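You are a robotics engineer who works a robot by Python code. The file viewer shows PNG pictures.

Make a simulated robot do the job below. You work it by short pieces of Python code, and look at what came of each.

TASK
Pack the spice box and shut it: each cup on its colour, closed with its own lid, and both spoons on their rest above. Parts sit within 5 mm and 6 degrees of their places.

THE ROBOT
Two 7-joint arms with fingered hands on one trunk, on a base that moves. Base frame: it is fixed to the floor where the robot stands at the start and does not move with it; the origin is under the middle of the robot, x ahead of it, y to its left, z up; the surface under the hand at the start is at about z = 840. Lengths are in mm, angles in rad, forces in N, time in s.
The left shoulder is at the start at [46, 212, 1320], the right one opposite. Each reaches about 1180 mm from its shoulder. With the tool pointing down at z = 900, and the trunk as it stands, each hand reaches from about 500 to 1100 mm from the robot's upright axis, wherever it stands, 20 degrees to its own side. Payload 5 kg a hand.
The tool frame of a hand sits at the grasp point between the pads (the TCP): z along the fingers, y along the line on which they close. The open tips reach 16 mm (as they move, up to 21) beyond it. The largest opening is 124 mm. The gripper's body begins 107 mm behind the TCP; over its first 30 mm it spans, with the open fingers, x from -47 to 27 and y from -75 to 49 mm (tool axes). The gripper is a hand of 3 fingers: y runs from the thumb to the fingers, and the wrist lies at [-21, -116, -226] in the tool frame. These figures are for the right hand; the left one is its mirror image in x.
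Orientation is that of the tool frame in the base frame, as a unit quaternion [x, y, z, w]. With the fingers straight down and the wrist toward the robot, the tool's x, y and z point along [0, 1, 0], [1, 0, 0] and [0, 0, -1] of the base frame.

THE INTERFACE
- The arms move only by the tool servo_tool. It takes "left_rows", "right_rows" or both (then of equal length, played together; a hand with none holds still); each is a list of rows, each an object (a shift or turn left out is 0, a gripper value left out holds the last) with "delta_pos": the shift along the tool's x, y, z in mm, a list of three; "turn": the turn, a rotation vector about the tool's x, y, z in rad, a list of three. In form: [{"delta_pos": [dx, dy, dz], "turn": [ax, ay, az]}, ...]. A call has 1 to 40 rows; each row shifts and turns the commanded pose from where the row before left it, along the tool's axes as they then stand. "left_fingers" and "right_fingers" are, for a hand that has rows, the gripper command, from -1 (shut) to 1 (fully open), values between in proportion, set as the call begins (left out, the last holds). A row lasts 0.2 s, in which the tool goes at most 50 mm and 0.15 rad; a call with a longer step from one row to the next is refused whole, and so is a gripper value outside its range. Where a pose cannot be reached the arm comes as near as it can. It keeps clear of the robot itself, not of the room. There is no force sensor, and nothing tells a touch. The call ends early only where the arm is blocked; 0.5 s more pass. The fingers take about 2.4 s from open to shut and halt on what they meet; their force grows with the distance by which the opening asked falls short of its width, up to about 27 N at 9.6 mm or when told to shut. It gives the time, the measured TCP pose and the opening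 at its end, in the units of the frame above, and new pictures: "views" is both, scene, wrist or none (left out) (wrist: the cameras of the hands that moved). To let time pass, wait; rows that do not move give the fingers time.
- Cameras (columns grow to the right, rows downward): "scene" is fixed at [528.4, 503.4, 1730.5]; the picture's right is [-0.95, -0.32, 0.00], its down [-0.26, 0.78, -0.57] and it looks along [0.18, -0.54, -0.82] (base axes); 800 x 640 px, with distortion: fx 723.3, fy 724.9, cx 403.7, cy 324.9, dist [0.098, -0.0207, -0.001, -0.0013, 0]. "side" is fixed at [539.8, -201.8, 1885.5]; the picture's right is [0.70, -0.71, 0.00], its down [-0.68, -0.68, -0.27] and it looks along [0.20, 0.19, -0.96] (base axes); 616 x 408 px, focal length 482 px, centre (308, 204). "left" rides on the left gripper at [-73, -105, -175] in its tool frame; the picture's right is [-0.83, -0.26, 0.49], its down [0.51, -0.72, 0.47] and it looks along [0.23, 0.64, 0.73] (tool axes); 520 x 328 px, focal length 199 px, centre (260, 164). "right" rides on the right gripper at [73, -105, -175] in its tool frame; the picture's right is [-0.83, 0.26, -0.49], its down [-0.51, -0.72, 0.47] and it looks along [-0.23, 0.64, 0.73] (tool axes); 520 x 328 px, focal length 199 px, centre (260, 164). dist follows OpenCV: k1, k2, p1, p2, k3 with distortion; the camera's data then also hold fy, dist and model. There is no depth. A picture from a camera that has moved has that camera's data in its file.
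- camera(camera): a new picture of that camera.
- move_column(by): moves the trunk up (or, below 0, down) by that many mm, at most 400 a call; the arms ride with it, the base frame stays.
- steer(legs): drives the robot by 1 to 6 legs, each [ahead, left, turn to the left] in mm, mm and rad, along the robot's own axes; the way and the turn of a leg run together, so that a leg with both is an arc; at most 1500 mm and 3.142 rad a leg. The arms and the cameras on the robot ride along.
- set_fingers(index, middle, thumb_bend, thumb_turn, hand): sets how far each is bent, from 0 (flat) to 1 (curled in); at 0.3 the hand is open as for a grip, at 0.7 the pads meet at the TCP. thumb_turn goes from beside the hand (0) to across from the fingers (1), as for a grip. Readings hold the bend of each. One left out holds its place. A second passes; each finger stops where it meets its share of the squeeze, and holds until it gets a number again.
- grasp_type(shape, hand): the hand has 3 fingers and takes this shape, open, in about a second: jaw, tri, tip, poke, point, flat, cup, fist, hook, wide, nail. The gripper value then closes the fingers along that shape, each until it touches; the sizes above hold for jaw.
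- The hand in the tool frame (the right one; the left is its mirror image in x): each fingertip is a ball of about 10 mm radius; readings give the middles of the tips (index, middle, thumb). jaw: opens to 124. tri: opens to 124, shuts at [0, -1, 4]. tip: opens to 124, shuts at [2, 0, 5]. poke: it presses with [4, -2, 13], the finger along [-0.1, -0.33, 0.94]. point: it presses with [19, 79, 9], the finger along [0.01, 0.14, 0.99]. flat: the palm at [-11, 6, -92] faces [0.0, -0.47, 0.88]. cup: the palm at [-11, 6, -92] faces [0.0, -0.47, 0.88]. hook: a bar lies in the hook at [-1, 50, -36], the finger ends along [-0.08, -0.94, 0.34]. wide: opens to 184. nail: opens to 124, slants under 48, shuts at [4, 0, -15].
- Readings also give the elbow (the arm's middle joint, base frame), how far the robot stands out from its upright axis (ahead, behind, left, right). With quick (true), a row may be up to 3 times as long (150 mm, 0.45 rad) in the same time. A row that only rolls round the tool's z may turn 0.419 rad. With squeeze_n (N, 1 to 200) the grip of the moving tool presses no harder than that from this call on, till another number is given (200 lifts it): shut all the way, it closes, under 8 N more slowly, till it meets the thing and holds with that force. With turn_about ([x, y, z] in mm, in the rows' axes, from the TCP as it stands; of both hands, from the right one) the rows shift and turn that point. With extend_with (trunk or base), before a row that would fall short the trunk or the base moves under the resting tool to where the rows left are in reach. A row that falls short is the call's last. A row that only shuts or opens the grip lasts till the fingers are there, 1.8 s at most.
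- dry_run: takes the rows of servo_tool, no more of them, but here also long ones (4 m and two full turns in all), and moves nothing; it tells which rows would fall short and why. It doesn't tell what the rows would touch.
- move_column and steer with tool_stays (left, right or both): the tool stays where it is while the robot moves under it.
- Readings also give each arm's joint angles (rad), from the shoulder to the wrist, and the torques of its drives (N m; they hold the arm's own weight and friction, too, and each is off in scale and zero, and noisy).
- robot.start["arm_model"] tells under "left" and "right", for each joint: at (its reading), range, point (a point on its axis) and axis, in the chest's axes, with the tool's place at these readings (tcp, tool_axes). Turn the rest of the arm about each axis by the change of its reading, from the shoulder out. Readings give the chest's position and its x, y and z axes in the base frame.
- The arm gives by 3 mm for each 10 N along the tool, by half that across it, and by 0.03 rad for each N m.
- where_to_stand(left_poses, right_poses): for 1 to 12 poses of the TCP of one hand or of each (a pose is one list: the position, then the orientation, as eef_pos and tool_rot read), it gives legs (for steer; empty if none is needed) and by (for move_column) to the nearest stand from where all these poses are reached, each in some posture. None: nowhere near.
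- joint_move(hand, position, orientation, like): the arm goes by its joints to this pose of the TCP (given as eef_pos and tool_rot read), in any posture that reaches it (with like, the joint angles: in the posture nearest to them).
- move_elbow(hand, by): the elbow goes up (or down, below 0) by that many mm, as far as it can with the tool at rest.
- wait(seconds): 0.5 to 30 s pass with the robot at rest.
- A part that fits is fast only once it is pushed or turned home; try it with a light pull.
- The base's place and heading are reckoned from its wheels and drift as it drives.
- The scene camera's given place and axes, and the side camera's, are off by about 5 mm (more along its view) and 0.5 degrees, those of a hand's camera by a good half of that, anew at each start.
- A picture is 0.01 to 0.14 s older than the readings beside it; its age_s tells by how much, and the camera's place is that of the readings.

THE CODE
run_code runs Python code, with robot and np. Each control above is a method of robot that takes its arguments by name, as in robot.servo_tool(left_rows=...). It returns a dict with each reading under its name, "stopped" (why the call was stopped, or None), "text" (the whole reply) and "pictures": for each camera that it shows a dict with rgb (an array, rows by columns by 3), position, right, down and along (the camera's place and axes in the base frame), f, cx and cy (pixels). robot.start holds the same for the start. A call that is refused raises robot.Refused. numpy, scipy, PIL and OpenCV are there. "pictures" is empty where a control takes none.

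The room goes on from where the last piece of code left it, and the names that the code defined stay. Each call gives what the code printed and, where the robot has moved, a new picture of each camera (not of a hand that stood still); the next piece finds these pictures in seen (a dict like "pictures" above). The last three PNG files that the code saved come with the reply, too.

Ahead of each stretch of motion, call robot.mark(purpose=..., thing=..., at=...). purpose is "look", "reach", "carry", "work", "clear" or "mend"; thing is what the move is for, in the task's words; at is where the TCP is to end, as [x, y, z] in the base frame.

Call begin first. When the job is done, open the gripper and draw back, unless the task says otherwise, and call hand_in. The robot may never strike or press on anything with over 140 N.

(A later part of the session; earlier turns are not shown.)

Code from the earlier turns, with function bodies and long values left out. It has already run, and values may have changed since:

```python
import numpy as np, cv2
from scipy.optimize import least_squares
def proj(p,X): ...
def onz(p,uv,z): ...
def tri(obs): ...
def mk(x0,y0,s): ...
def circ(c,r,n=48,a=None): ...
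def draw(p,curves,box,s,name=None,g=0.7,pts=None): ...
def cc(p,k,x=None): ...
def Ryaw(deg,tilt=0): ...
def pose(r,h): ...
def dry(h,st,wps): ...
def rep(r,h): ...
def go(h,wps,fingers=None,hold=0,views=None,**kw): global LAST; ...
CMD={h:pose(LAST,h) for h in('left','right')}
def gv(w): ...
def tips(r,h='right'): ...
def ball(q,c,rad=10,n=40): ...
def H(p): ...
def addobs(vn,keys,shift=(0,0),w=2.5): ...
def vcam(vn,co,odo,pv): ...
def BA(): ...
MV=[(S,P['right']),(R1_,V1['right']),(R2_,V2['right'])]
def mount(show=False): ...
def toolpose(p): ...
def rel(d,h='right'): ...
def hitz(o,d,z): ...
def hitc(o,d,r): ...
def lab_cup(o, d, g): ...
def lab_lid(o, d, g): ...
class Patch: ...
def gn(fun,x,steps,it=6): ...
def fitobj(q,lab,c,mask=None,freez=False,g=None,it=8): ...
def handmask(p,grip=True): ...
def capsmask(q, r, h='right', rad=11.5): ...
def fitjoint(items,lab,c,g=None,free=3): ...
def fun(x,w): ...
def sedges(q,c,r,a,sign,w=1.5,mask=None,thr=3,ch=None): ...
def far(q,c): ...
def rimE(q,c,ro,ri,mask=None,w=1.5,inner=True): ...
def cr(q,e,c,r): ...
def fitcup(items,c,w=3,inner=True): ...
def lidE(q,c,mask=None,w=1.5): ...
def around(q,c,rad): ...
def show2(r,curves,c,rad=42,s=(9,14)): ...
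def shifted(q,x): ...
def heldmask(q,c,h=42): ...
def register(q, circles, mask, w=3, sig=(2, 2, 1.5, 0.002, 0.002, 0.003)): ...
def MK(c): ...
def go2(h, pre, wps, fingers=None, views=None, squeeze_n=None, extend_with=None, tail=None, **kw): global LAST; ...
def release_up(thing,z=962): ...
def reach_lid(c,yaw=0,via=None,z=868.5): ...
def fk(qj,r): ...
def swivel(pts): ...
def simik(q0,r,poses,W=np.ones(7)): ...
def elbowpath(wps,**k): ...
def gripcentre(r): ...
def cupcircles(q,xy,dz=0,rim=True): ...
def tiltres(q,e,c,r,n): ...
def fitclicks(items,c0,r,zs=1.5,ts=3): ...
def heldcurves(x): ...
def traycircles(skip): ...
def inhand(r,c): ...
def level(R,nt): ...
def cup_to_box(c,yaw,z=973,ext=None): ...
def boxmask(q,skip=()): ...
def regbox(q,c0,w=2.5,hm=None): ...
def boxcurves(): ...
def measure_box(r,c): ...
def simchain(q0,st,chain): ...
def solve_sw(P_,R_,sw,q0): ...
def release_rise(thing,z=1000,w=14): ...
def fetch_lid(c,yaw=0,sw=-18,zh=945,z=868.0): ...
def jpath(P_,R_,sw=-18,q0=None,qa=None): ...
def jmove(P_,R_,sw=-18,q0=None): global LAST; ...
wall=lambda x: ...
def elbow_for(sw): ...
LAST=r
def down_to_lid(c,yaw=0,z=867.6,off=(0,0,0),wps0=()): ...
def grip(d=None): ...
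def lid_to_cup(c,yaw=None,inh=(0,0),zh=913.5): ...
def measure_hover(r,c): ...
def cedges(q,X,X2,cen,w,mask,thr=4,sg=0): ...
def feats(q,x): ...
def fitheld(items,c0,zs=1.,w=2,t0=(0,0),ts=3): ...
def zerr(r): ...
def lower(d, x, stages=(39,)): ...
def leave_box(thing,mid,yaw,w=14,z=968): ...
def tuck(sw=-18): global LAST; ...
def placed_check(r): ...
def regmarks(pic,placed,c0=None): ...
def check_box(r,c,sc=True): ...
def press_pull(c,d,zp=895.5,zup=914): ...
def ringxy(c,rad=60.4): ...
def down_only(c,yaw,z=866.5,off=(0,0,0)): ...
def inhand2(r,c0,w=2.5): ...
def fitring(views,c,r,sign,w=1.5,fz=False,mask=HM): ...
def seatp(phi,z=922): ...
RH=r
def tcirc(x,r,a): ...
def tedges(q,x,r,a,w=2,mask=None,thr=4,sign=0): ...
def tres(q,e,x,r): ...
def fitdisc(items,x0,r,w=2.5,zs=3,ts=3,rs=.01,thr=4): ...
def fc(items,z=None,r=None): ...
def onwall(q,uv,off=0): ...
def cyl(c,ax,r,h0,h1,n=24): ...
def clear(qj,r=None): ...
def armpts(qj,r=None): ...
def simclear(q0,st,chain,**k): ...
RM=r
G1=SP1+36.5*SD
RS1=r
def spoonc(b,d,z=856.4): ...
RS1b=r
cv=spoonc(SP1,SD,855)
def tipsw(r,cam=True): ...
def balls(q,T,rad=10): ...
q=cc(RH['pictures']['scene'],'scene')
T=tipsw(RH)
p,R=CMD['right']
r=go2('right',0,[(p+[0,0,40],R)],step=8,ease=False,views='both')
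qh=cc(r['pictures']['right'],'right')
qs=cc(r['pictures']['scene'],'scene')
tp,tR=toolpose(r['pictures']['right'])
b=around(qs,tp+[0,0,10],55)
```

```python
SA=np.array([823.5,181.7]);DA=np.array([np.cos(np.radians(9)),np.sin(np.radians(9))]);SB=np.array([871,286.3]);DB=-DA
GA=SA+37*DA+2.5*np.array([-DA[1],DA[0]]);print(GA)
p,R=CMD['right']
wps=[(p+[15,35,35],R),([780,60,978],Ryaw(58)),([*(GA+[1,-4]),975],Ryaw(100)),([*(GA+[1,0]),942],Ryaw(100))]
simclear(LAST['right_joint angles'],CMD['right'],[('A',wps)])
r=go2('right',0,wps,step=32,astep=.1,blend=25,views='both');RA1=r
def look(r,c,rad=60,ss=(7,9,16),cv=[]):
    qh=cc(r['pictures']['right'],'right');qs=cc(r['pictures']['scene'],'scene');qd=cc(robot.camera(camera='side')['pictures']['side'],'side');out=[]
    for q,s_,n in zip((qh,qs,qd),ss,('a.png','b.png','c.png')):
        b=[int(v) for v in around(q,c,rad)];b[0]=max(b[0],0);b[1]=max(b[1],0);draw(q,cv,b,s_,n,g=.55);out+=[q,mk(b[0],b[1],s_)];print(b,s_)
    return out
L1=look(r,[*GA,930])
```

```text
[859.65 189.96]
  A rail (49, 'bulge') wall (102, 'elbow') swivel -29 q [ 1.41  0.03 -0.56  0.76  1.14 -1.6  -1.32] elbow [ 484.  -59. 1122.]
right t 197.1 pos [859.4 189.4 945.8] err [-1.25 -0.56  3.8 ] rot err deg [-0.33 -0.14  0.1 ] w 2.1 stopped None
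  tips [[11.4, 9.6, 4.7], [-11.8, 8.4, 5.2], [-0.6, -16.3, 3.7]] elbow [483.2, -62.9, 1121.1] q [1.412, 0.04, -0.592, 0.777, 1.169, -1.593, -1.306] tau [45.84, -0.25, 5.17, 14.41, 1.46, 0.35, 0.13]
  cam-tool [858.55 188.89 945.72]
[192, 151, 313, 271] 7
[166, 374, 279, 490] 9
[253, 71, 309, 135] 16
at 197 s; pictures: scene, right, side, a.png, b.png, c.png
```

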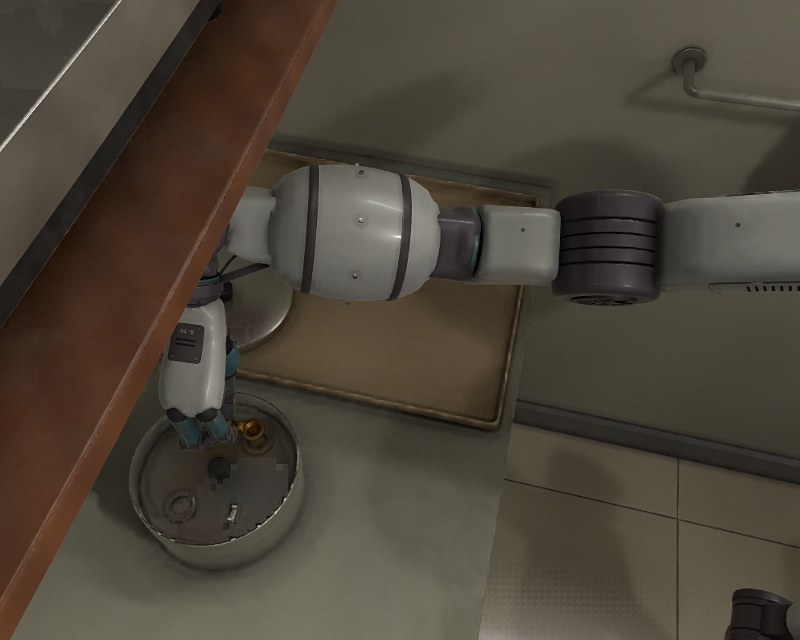

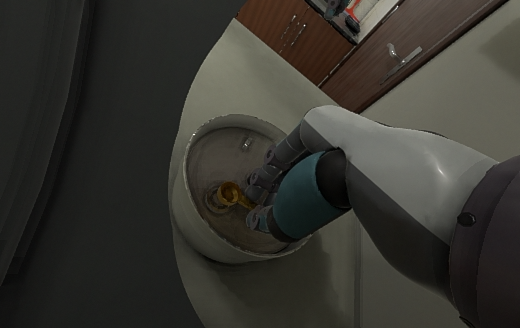

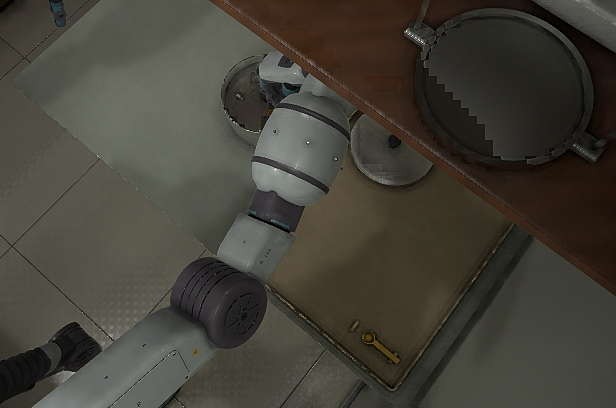

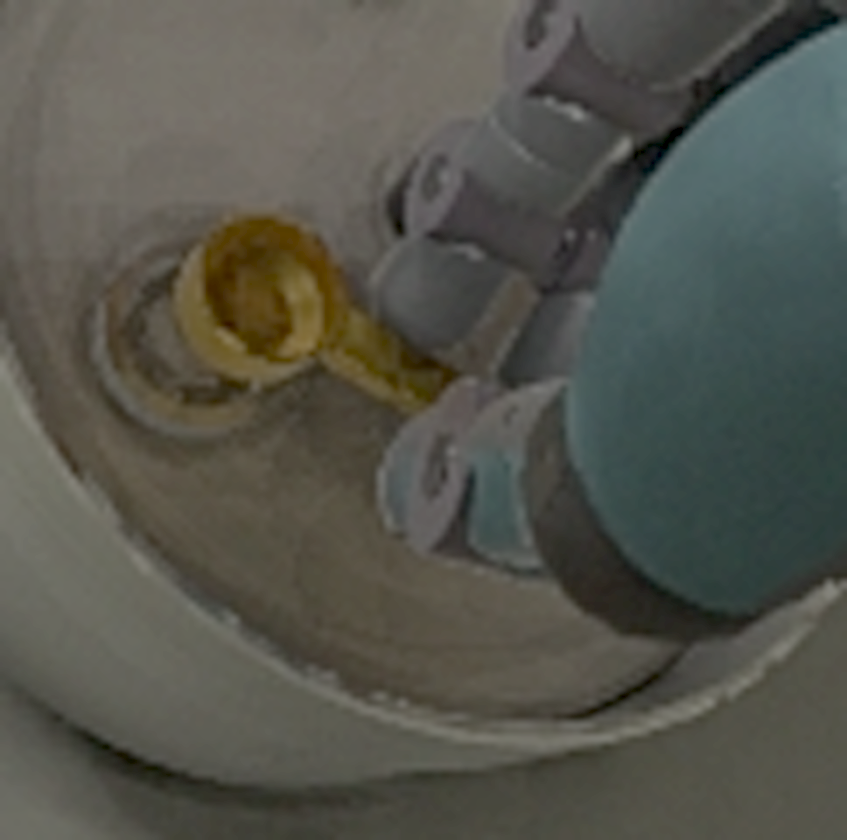

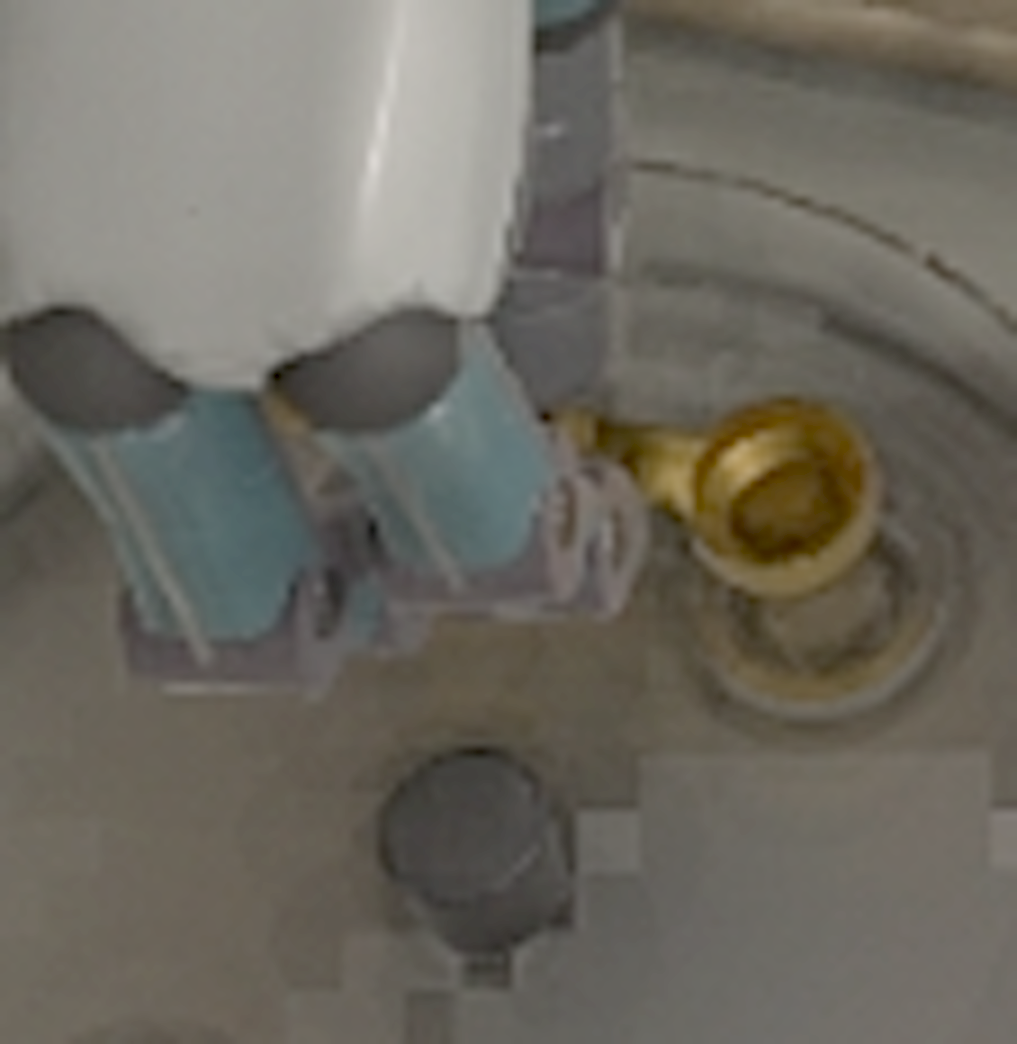

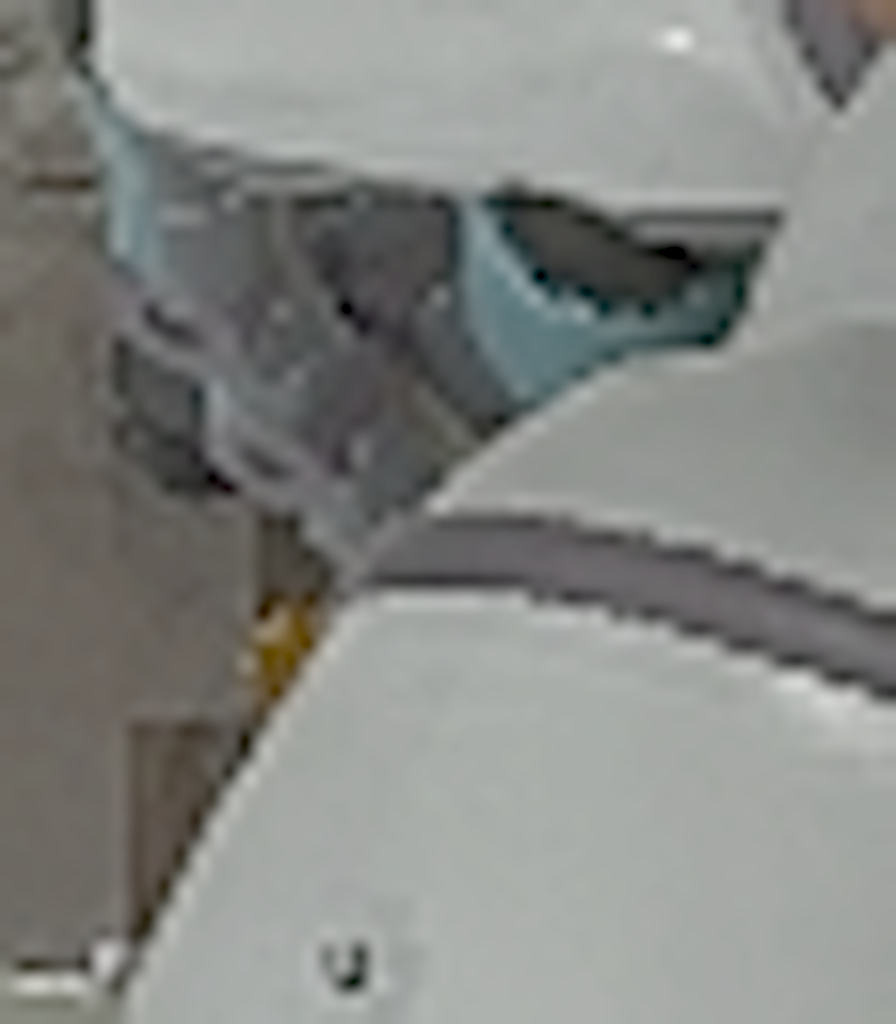

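```python
qh,fh,qs,fs,qd,fd=L1
draw(qh,[],(200,175,264,220),18,'a.png',g=.55);draw(qs,[],(222,410,278,460),20,'b.png',g=.55)
q0_=cc(RS1b['pictures']['right'],'right');draw(q0_,[],(200,175,264,220),18,'c.png',g=.5);
```

```text
at 197 s; pictures: a.png, b.png, c.png
```

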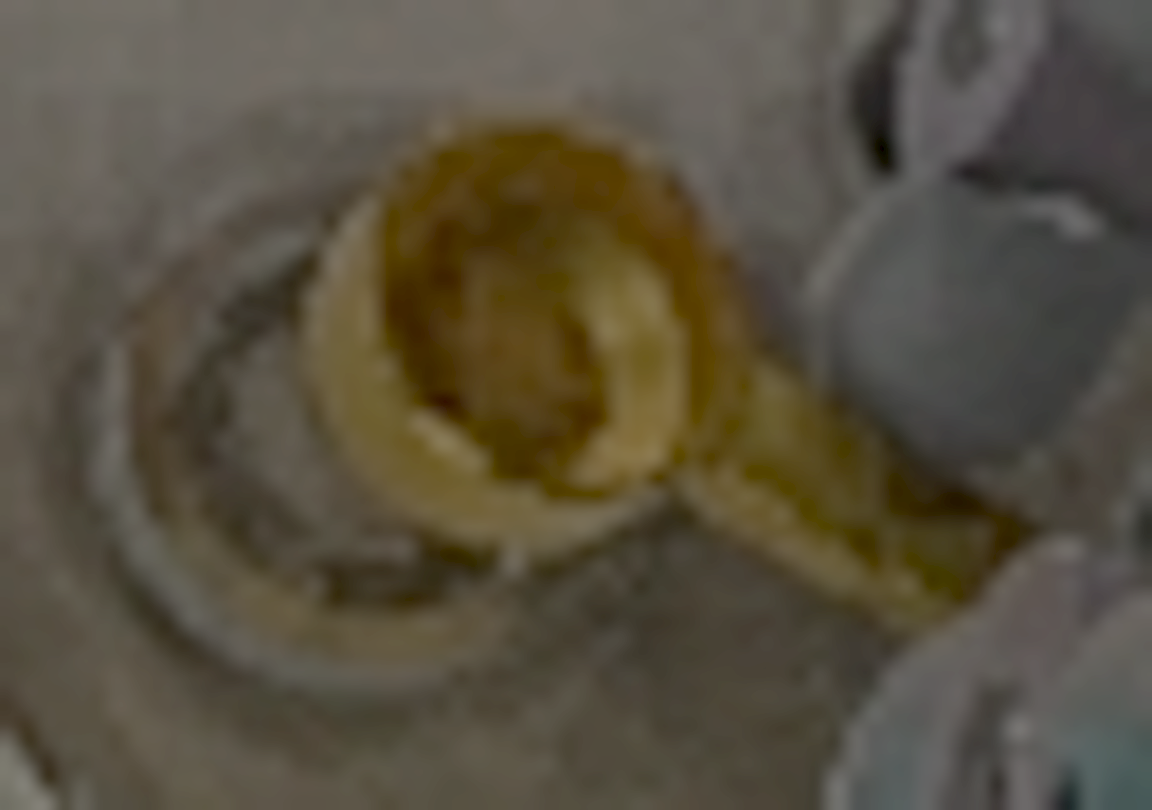

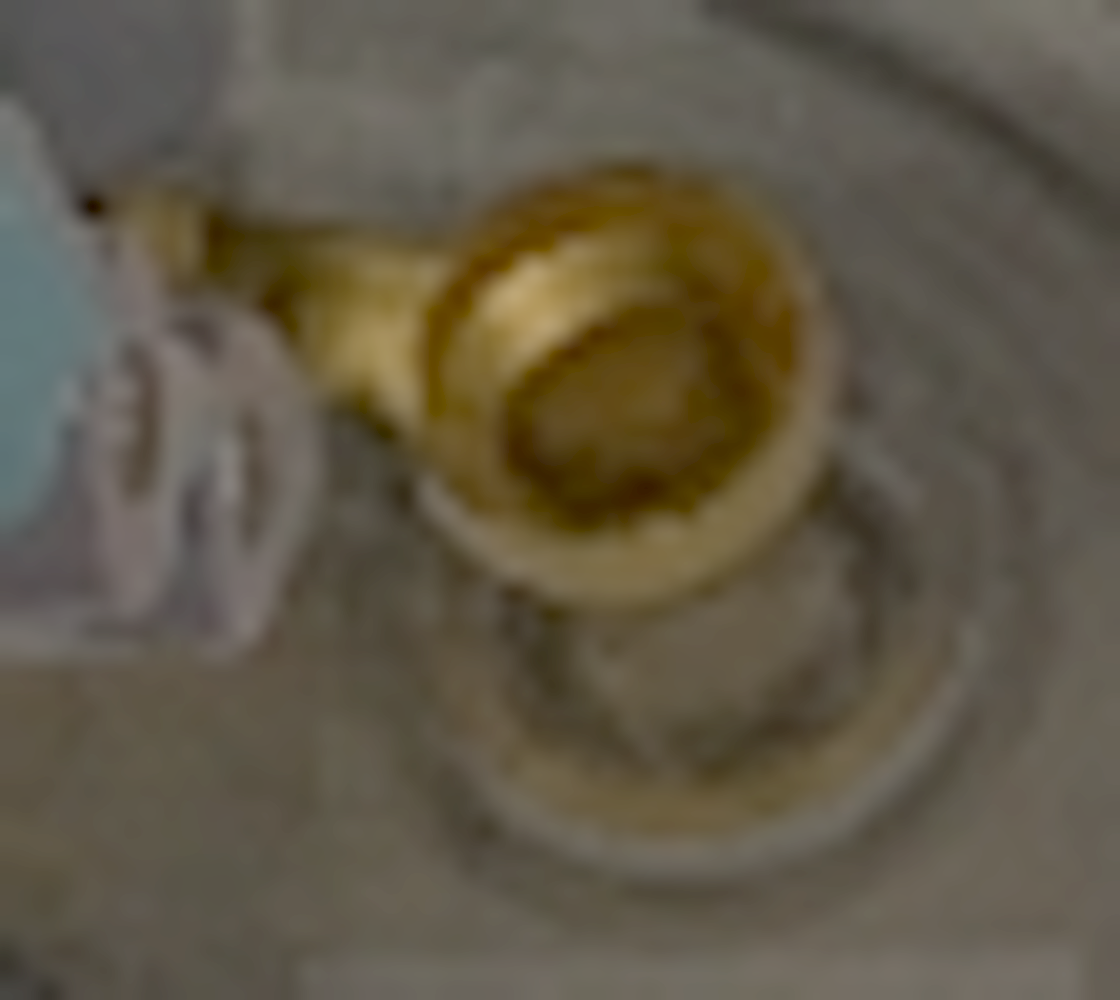

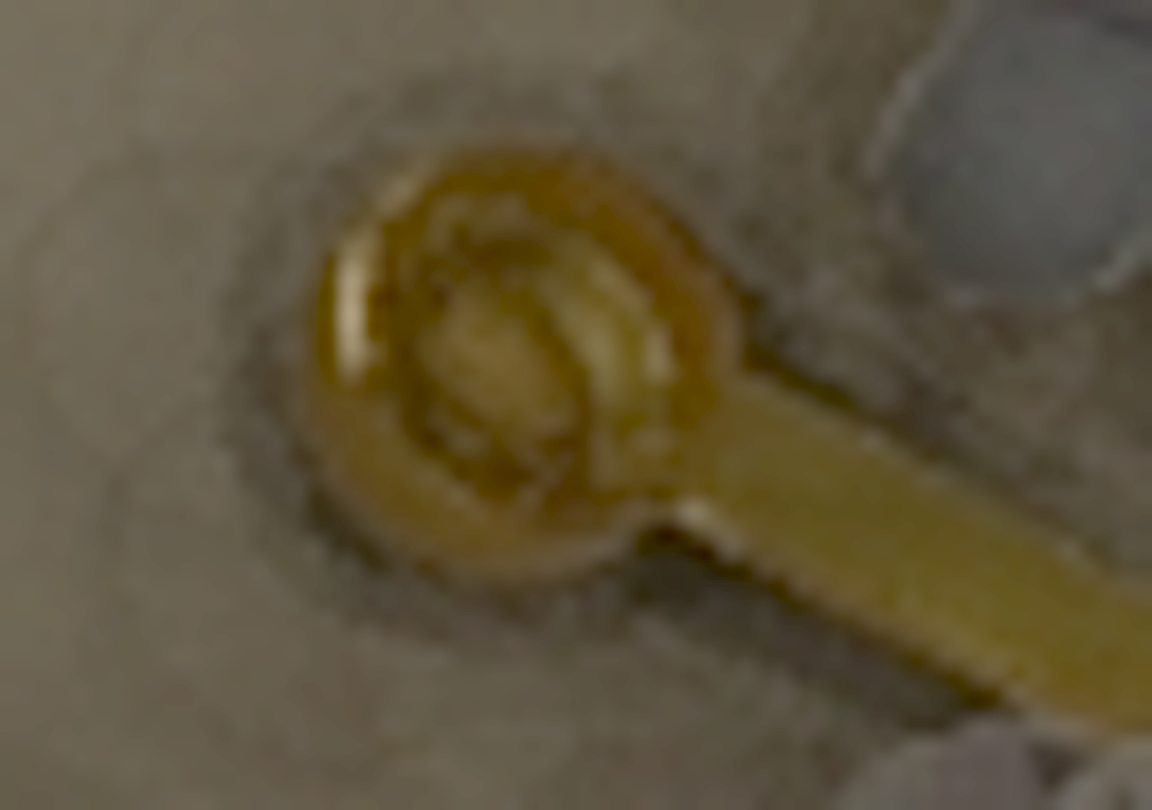

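```python
g1=mk(200,175,18);g2=mk(222,410,20)
eh=np.array([g1(*p) for p in[(520,125),(620,150),(700,230),(730,340),(700,440),(640,490),(560,495),(460,450),(400,360),(382,260),(420,165)]])
es=np.array([g2(*p) for p in[(640,180),(740,205),(800,300),(795,400),(730,480),(640,525),(540,530),(460,470),(428,370),(470,260),(550,200)]])
def fitb(items,c0,r0=11.3):
    s=least_squares(lambda y:np.r_[np.concatenate([tres(q,e,y[:5],y[5]) for q,e in items])/.3,y[3:5]/.3,(y[5]-r0)/1],np.r_[c0,0,0,r0],x_scale=[1,1,1,.05,.05,1]);print('bowl',s.x[:3],'tilt',np.degrees(s.x[3:5]),'r',s.x[5].round(2),'rms',(s.fun[:-3].std()*.3).round(2));return s.x
xb=fitb([(qh,eh),(qs,es)],[823,182,938]);tp,tR=toolpose(RA1['pictures']['right']);print('in tool',tR.T@(xb[:3]-tp))
print('ring',tri([(qh,g1(345,430)),(qs,g2(698,615))]),onz(qh,g1(345,430),907),onz(qs,g2(698,615),907))
for z in(936,938,940): print(z,onz(qh,g1(556,312),z),onz(qs,g2(618,355),z))
# handle edges
for z in(xb[2],xb[2]-3):
    a,b=onz(qh,g1(690,470),z),onz(qh,g1(950,615),z);c,d=onz(qs,g2(440,255),z),onz(qs,g2(130,205),z)
    print(z,a,b,np.degrees(np.arctan2(*(b-a)[1::-1])),c,d,np.degrees(np.arctan2(*(d-c)[1::-1])))
cvs=spoonc(xb,DA,xb[2])+[circ([*SA,907],16.4),circ([*SA,907],12)]
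draw(qh,cvs,(200,175,264,220),16,'a.png',g=.55);draw(qs,cvs,(222,410,278,460),18,'b.png',g=.55);
print(tipsw(RA1))
```

```text
bowl [823.62 181.51 939.44] tilt [4.05 3.5 ] r 11.46 rms 0.52
in tool [35.69 -1.23  6.25]
ring (array([821.12, 183.44, 909.06]), [array([1.7, 0.5]), array([1.7, 0.2])]) [819.31 183.66 907.  ] [823.93 183.08 907.  ]
936 [823.26 182.9  936.  ] [825.47 180.38 936.  ]
938 [823.06 181.71 938.  ] [824.72 181.19 938.  ]
940 [822.85 180.52 940.  ] [823.97 182.   940.  ]
939.4387013431294 [834.55 177.93 939.44] [852.34 180.74 939.44] 8.96895041370567 [837.12 179.16 939.44] [856.07 182.05 939.44] 8.684605962517475
936.4387013431294 [835.06 179.67 936.44] [853.14 182.52 936.44] 8.968950413705569 [838.29 177.93 936.44] [857.32 180.84 936.44] 8.684605962517354
[[845.67 196.37 940.98]
 [868.73 199.18 940.51]
 [861.96 172.93 942.08]]
at 197 s; pictures: a.png, b.png
```

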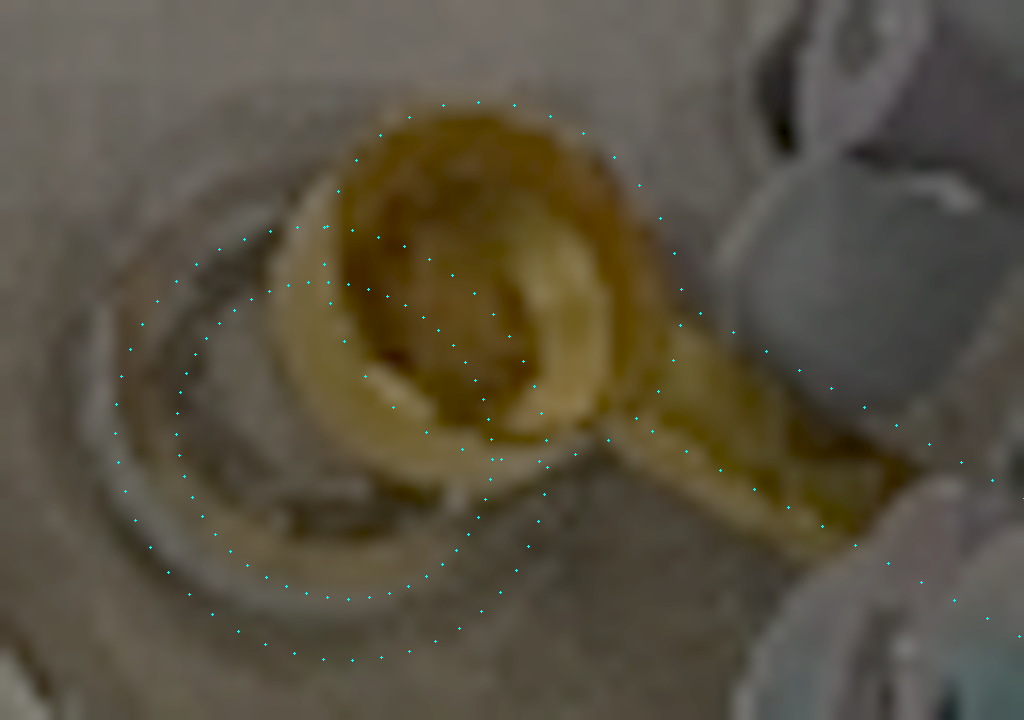

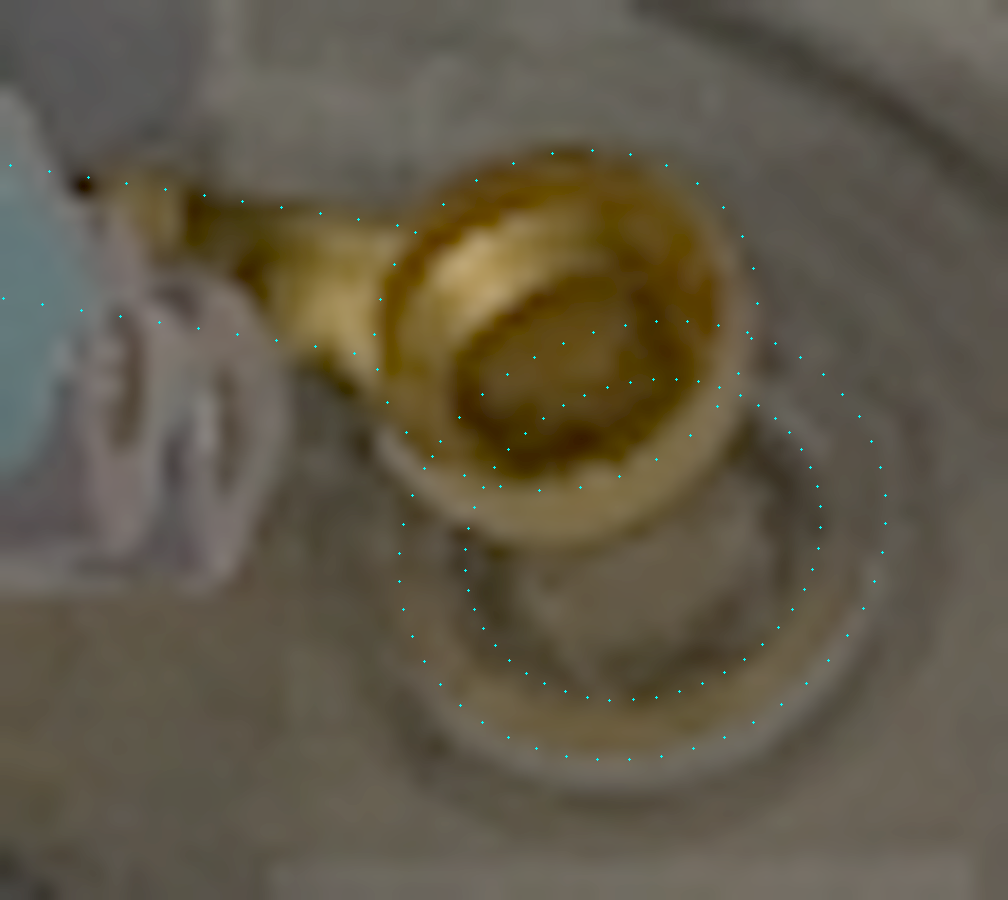

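```python
p,R=CMD['right']
r=go2('right',0,[(p+[-1.0,1.0,-15.5],R)],step=7,views='both');RA2=r
qh=cc(r['pictures']['right'],'right');qs=cc(r['pictures']['scene'],'scene');tp,tR=toolpose(r['pictures']['right']);bw=tp+tR@[35.7,-1.2,6.8];print(bw)
draw(qh,[],(200,165,264,220),16,'a.png',g=.55);draw(qs,[],(180,405,280,465),12,'b.png',g=.55);
```

```text
right t 198.3 pos [858.8 191.7 931.8] err [-0.85  0.74  5.3 ] rot err deg [-0.32 -0.26  0.1 ] w 0.0 stopped None
  tips [[12.4, 5.4, 3.6], [-13.0, 4.6, 3.9], [-0.7, -10.4, 2.3]] elbow [482.6, -62.4, 1117.0] q [1.398, 0.037, -0.593, 0.773, 1.164, -1.578, -1.316] tau [41.2, 0.03, 3.5, 11.81, 0.84, 0.12, 0.02]
  cam-tool [856.9  190.12 932.68]
[821.97 182.72 925.8 ]
at 198 s; pictures: scene, right, side, a.png, b.png
```

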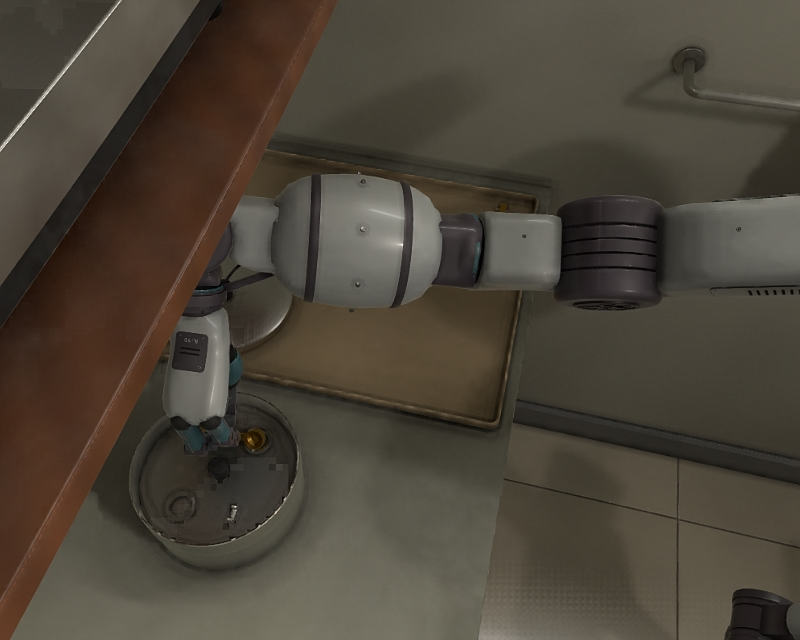

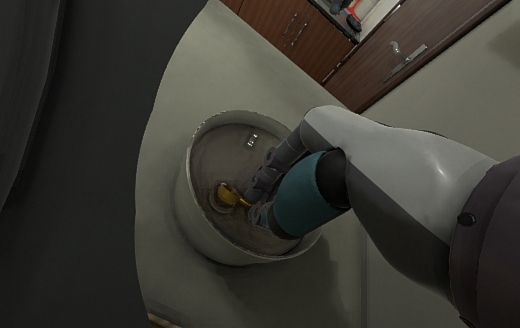

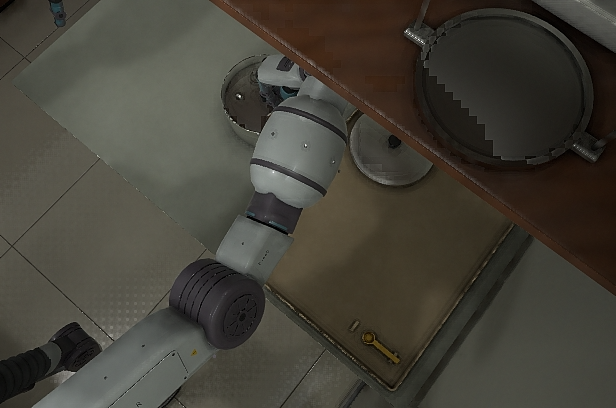

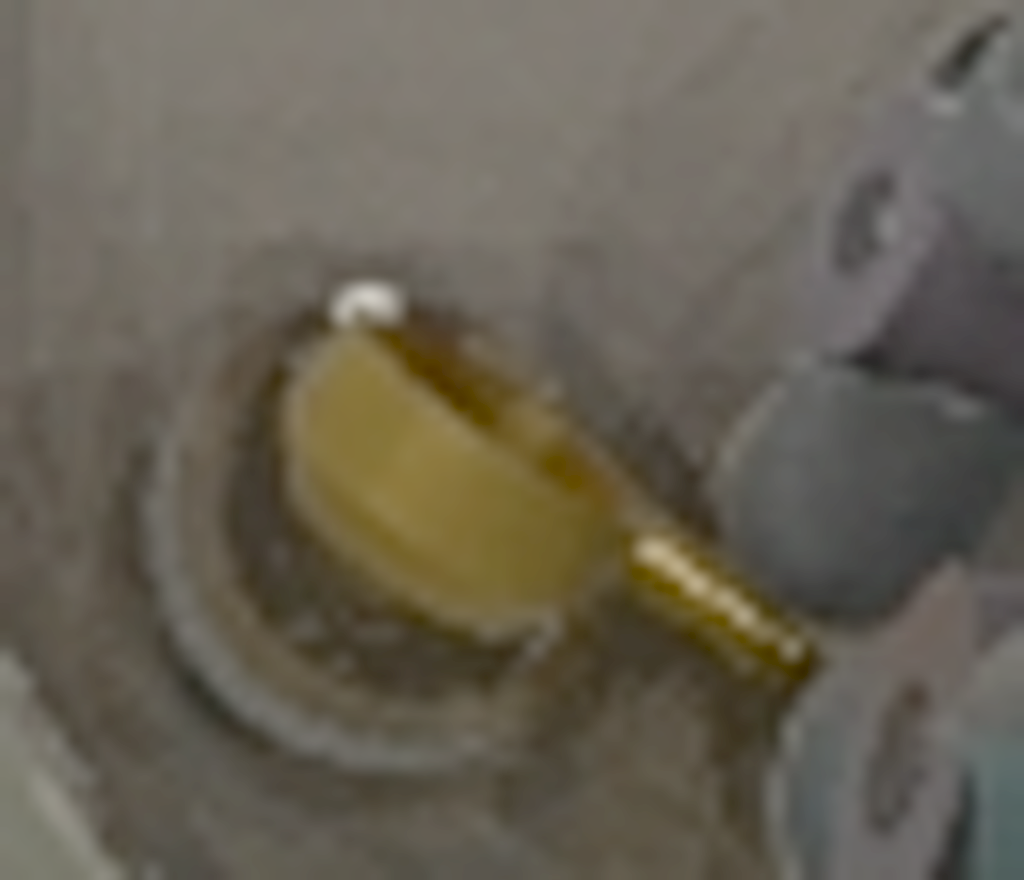

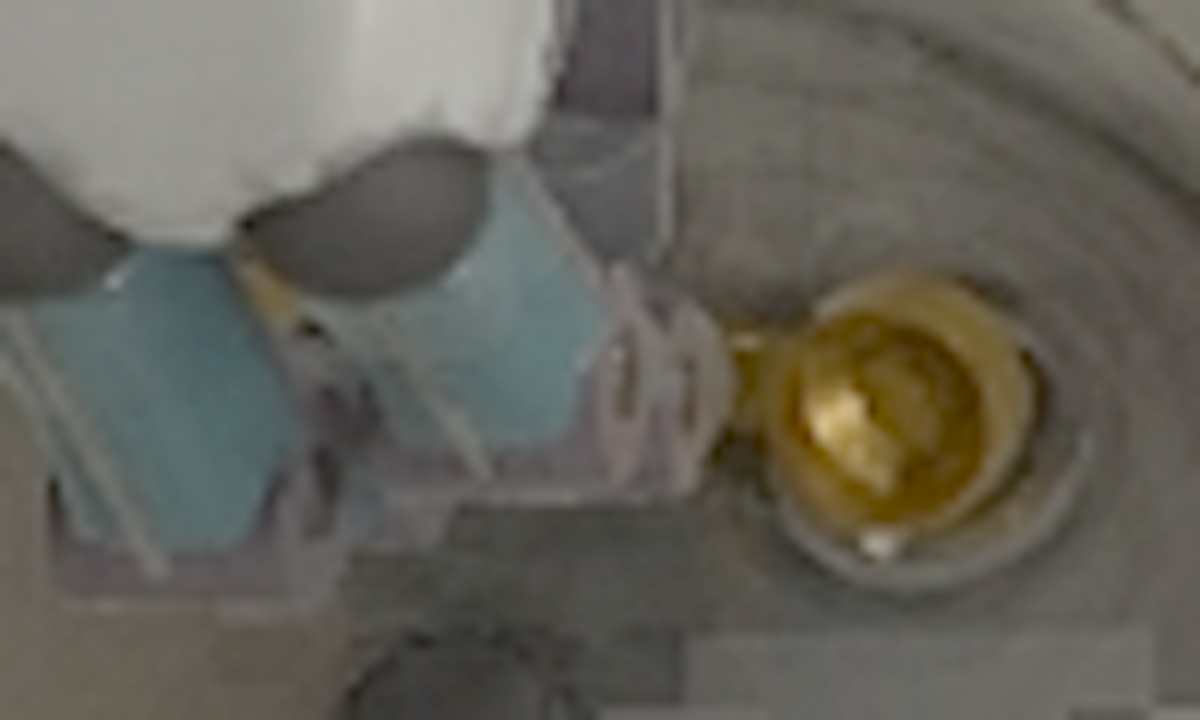

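```python
g1=mk(200,165,16);g2=mk(180,405,12)
eh=np.array([g1(*p) for p in[(345,310),(380,360),(440,420),(500,460),(570,500),(625,525),(610,470),(550,400),(480,345),(410,305)]])
es=np.array([g2(*p) for p in[(880,305),(945,330),(985,390),(985,460),(945,520),(880,540),(810,515),(775,450),(778,380),(820,325)]])
def tres2(q,e,c,n,r):
    n=n/np.linalg.norm(n);u=np.cross(n,[1,0,0]);u/=np.linalg.norm(u);v=np.cross(n,u);a=np.linspace(0,2*np.pi,400);P=proj(q,c+r*(np.cos(a)[:,None]*u+np.sin(a)[:,None]*v))
    return np.min(np.linalg.norm(e[:,None]-P[None],axis=2),axis=1)
def nrm(roll,pitch,d): 
    d3=np.r_[d,0];s3=np.array([-d[1],d[0],0]);return np.cos(roll)*(np.cos(pitch)*np.array([0,0,1])+np.sin(pitch)*d3)+np.sin(roll)*s3
s=least_squares(lambda y:np.concatenate([tres2(q,e,y[:3],nrm(y[3],y[4],DA),12) for q,e in((qh,eh),(qs,es))]),[823,185,920,.9,0],x_scale=[1,1,1,.1,.1]);print(s.x[:3],np.degrees(s.x[3:]),s.fun.std())
print(tipsw(RA2),RA2['right_bend'],RA1['right_bend'])
print(tri([(qh,g1(490,412)),(qs,g2(880,422))]))
draw(qh,[],(180,130,330,270),8,'a.png',g=.5);draw(qs,[],(160,385,300,490),8,'b.png',g=.5);qd=cc(seen['side'],'side');draw(qd,[],(235,60,305,130),16,'c.png',g=.5);
```

```text
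[822.98 188.52 919.13] [45.22  5.78] 0.47304526781223794
[[843.76 193.27 929.03]
 [868.92 196.89 928.8 ]
 [859.4  179.99 930.43]] [0.71, 0.71, 0.69, 1.0] [0.7, 0.7, 0.68, 1.0]
(array([822.3 , 188.25, 919.24]), [array([1.4, 0.4]), array([1.3, 0.2])])
at 198 s; pictures: a.png, b.png, c.png
```

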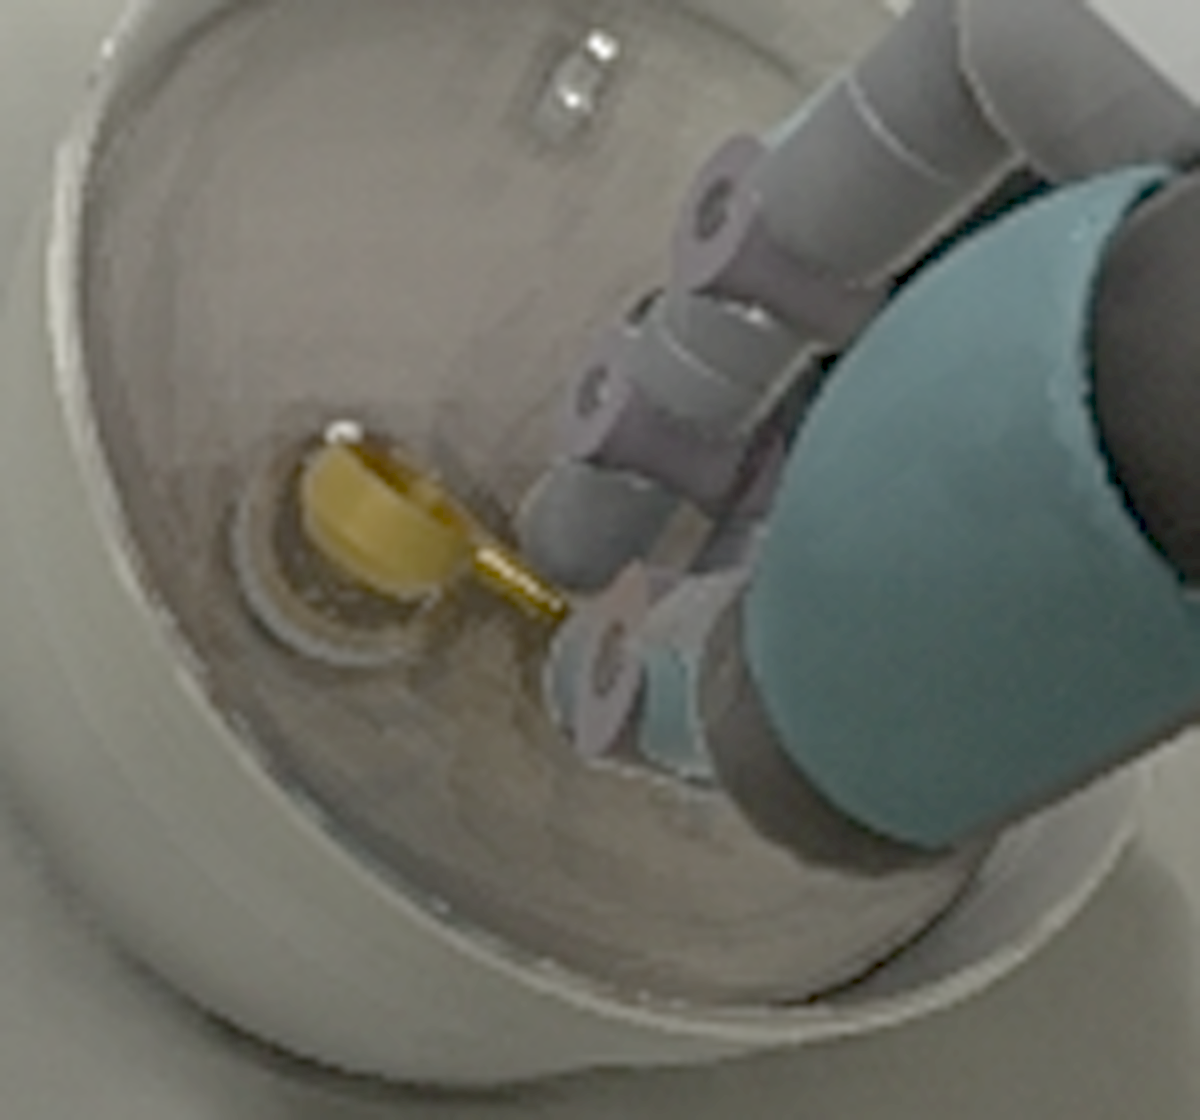

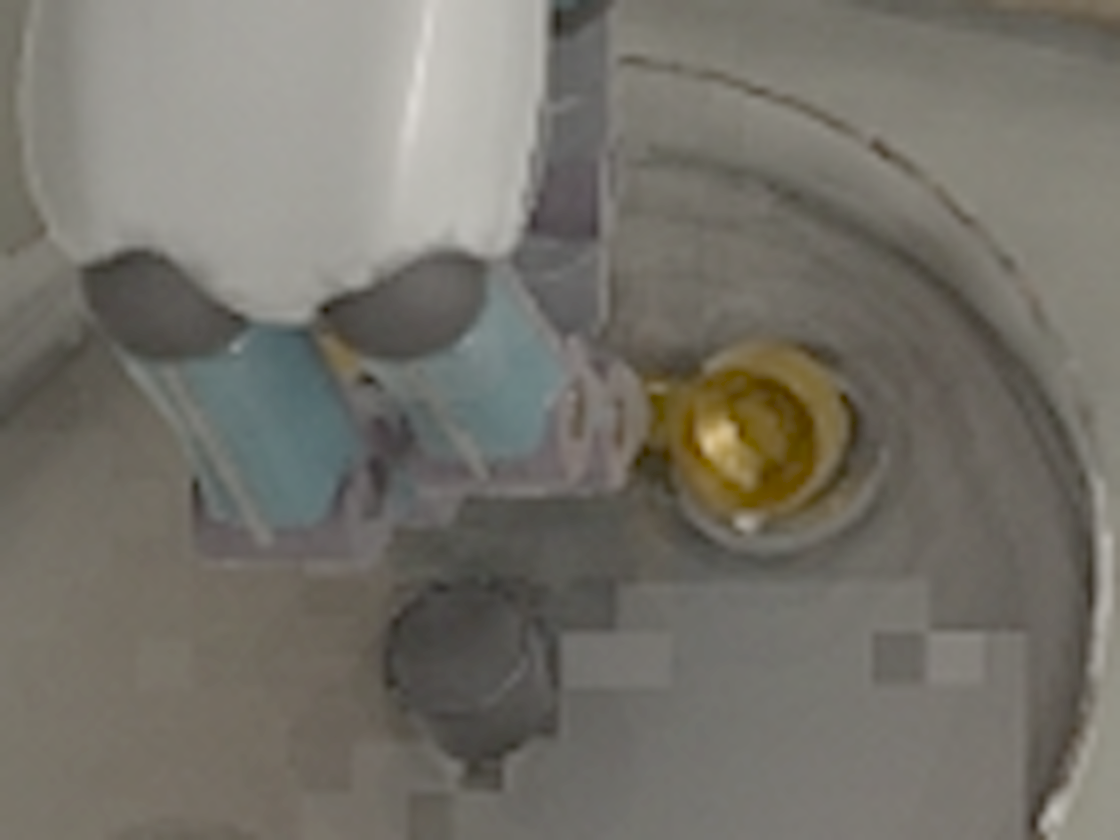

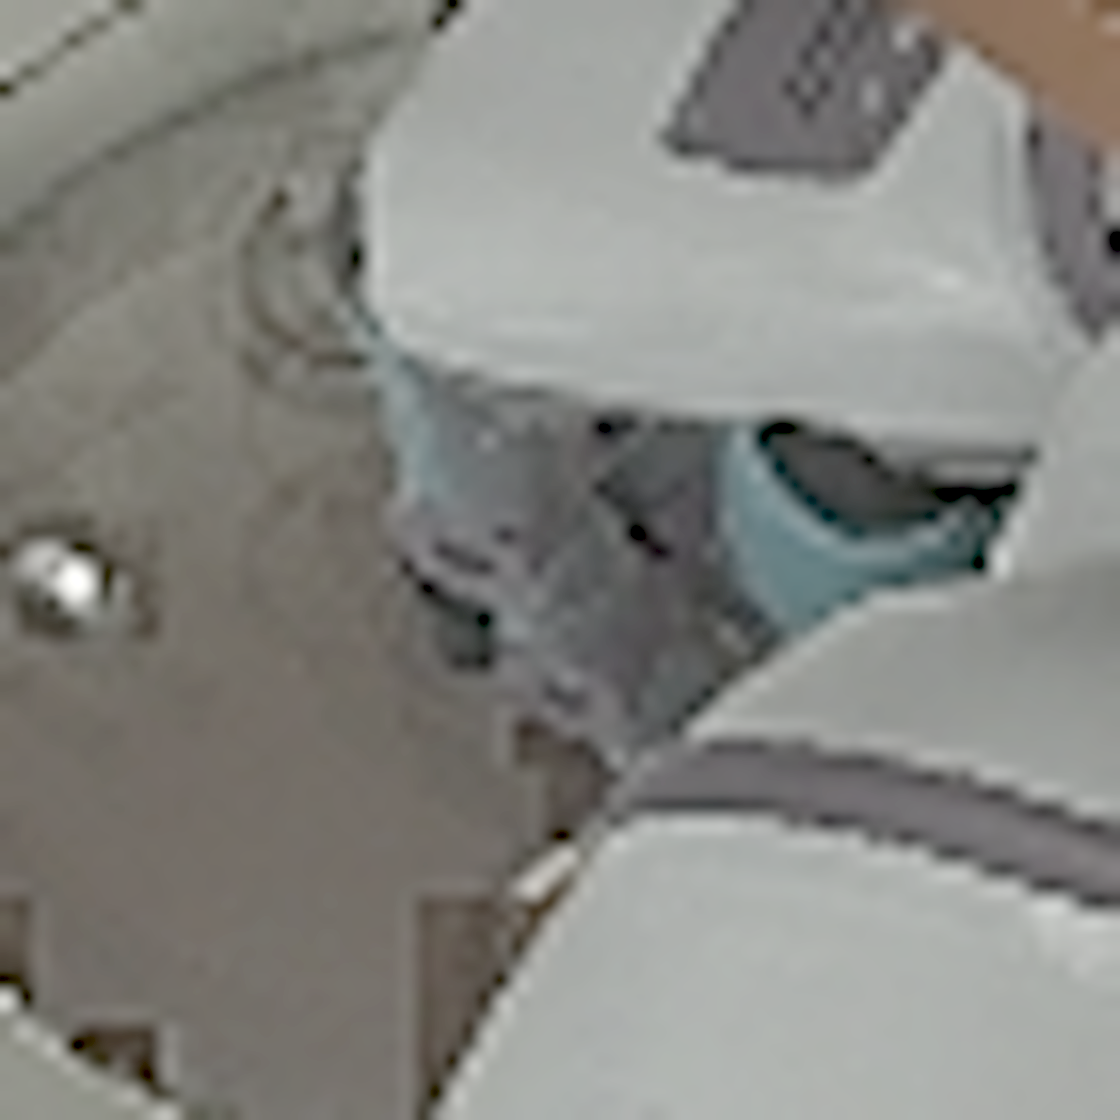

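```python
robot.mark(purpose='mend',thing='first spoon',at=list(CMD['right'][0]))
r=go('right',[],fingers=gv(20),hold=3,views='both');RA3=r
qh=cc(r['pictures']['right'],'right');qs=cc(r['pictures']['scene'],'scene');print(toolpose(r['pictures']['right'])[0],tipsw(r))
draw(qh,[],(190,150,310,250),9,'a.png',g=.55);draw(qs,[],(170,395,290,475),10,'b.png',g=.55);
```

```text
right t 200.1 pos [858.5 190.3 928.1] err [-1.15 -0.66  1.6 ] rot err deg [-0.33 -0.14 -0.02] w 17.8 stopped None
  tips [[12.2, 18.5, 4.9], [-13.2, 19.1, 4.9], [-0.6, -21.2, 4.1]] elbow [480.0, -63.1, 1116.4] q [1.396, 0.037, -0.593, 0.77, 1.162, -1.576, -1.318] tau [46.12, -0.55, 5.01, 14.82, 1.71, 0.14, 0.29]
[855.74 190.57 928.92] [[840.53 206.66 923.93]
 [865.44 211.65 923.93]
 [860.   169.78 924.91]]
at 200 s; pictures: scene, right, side, a.png, b.png
```

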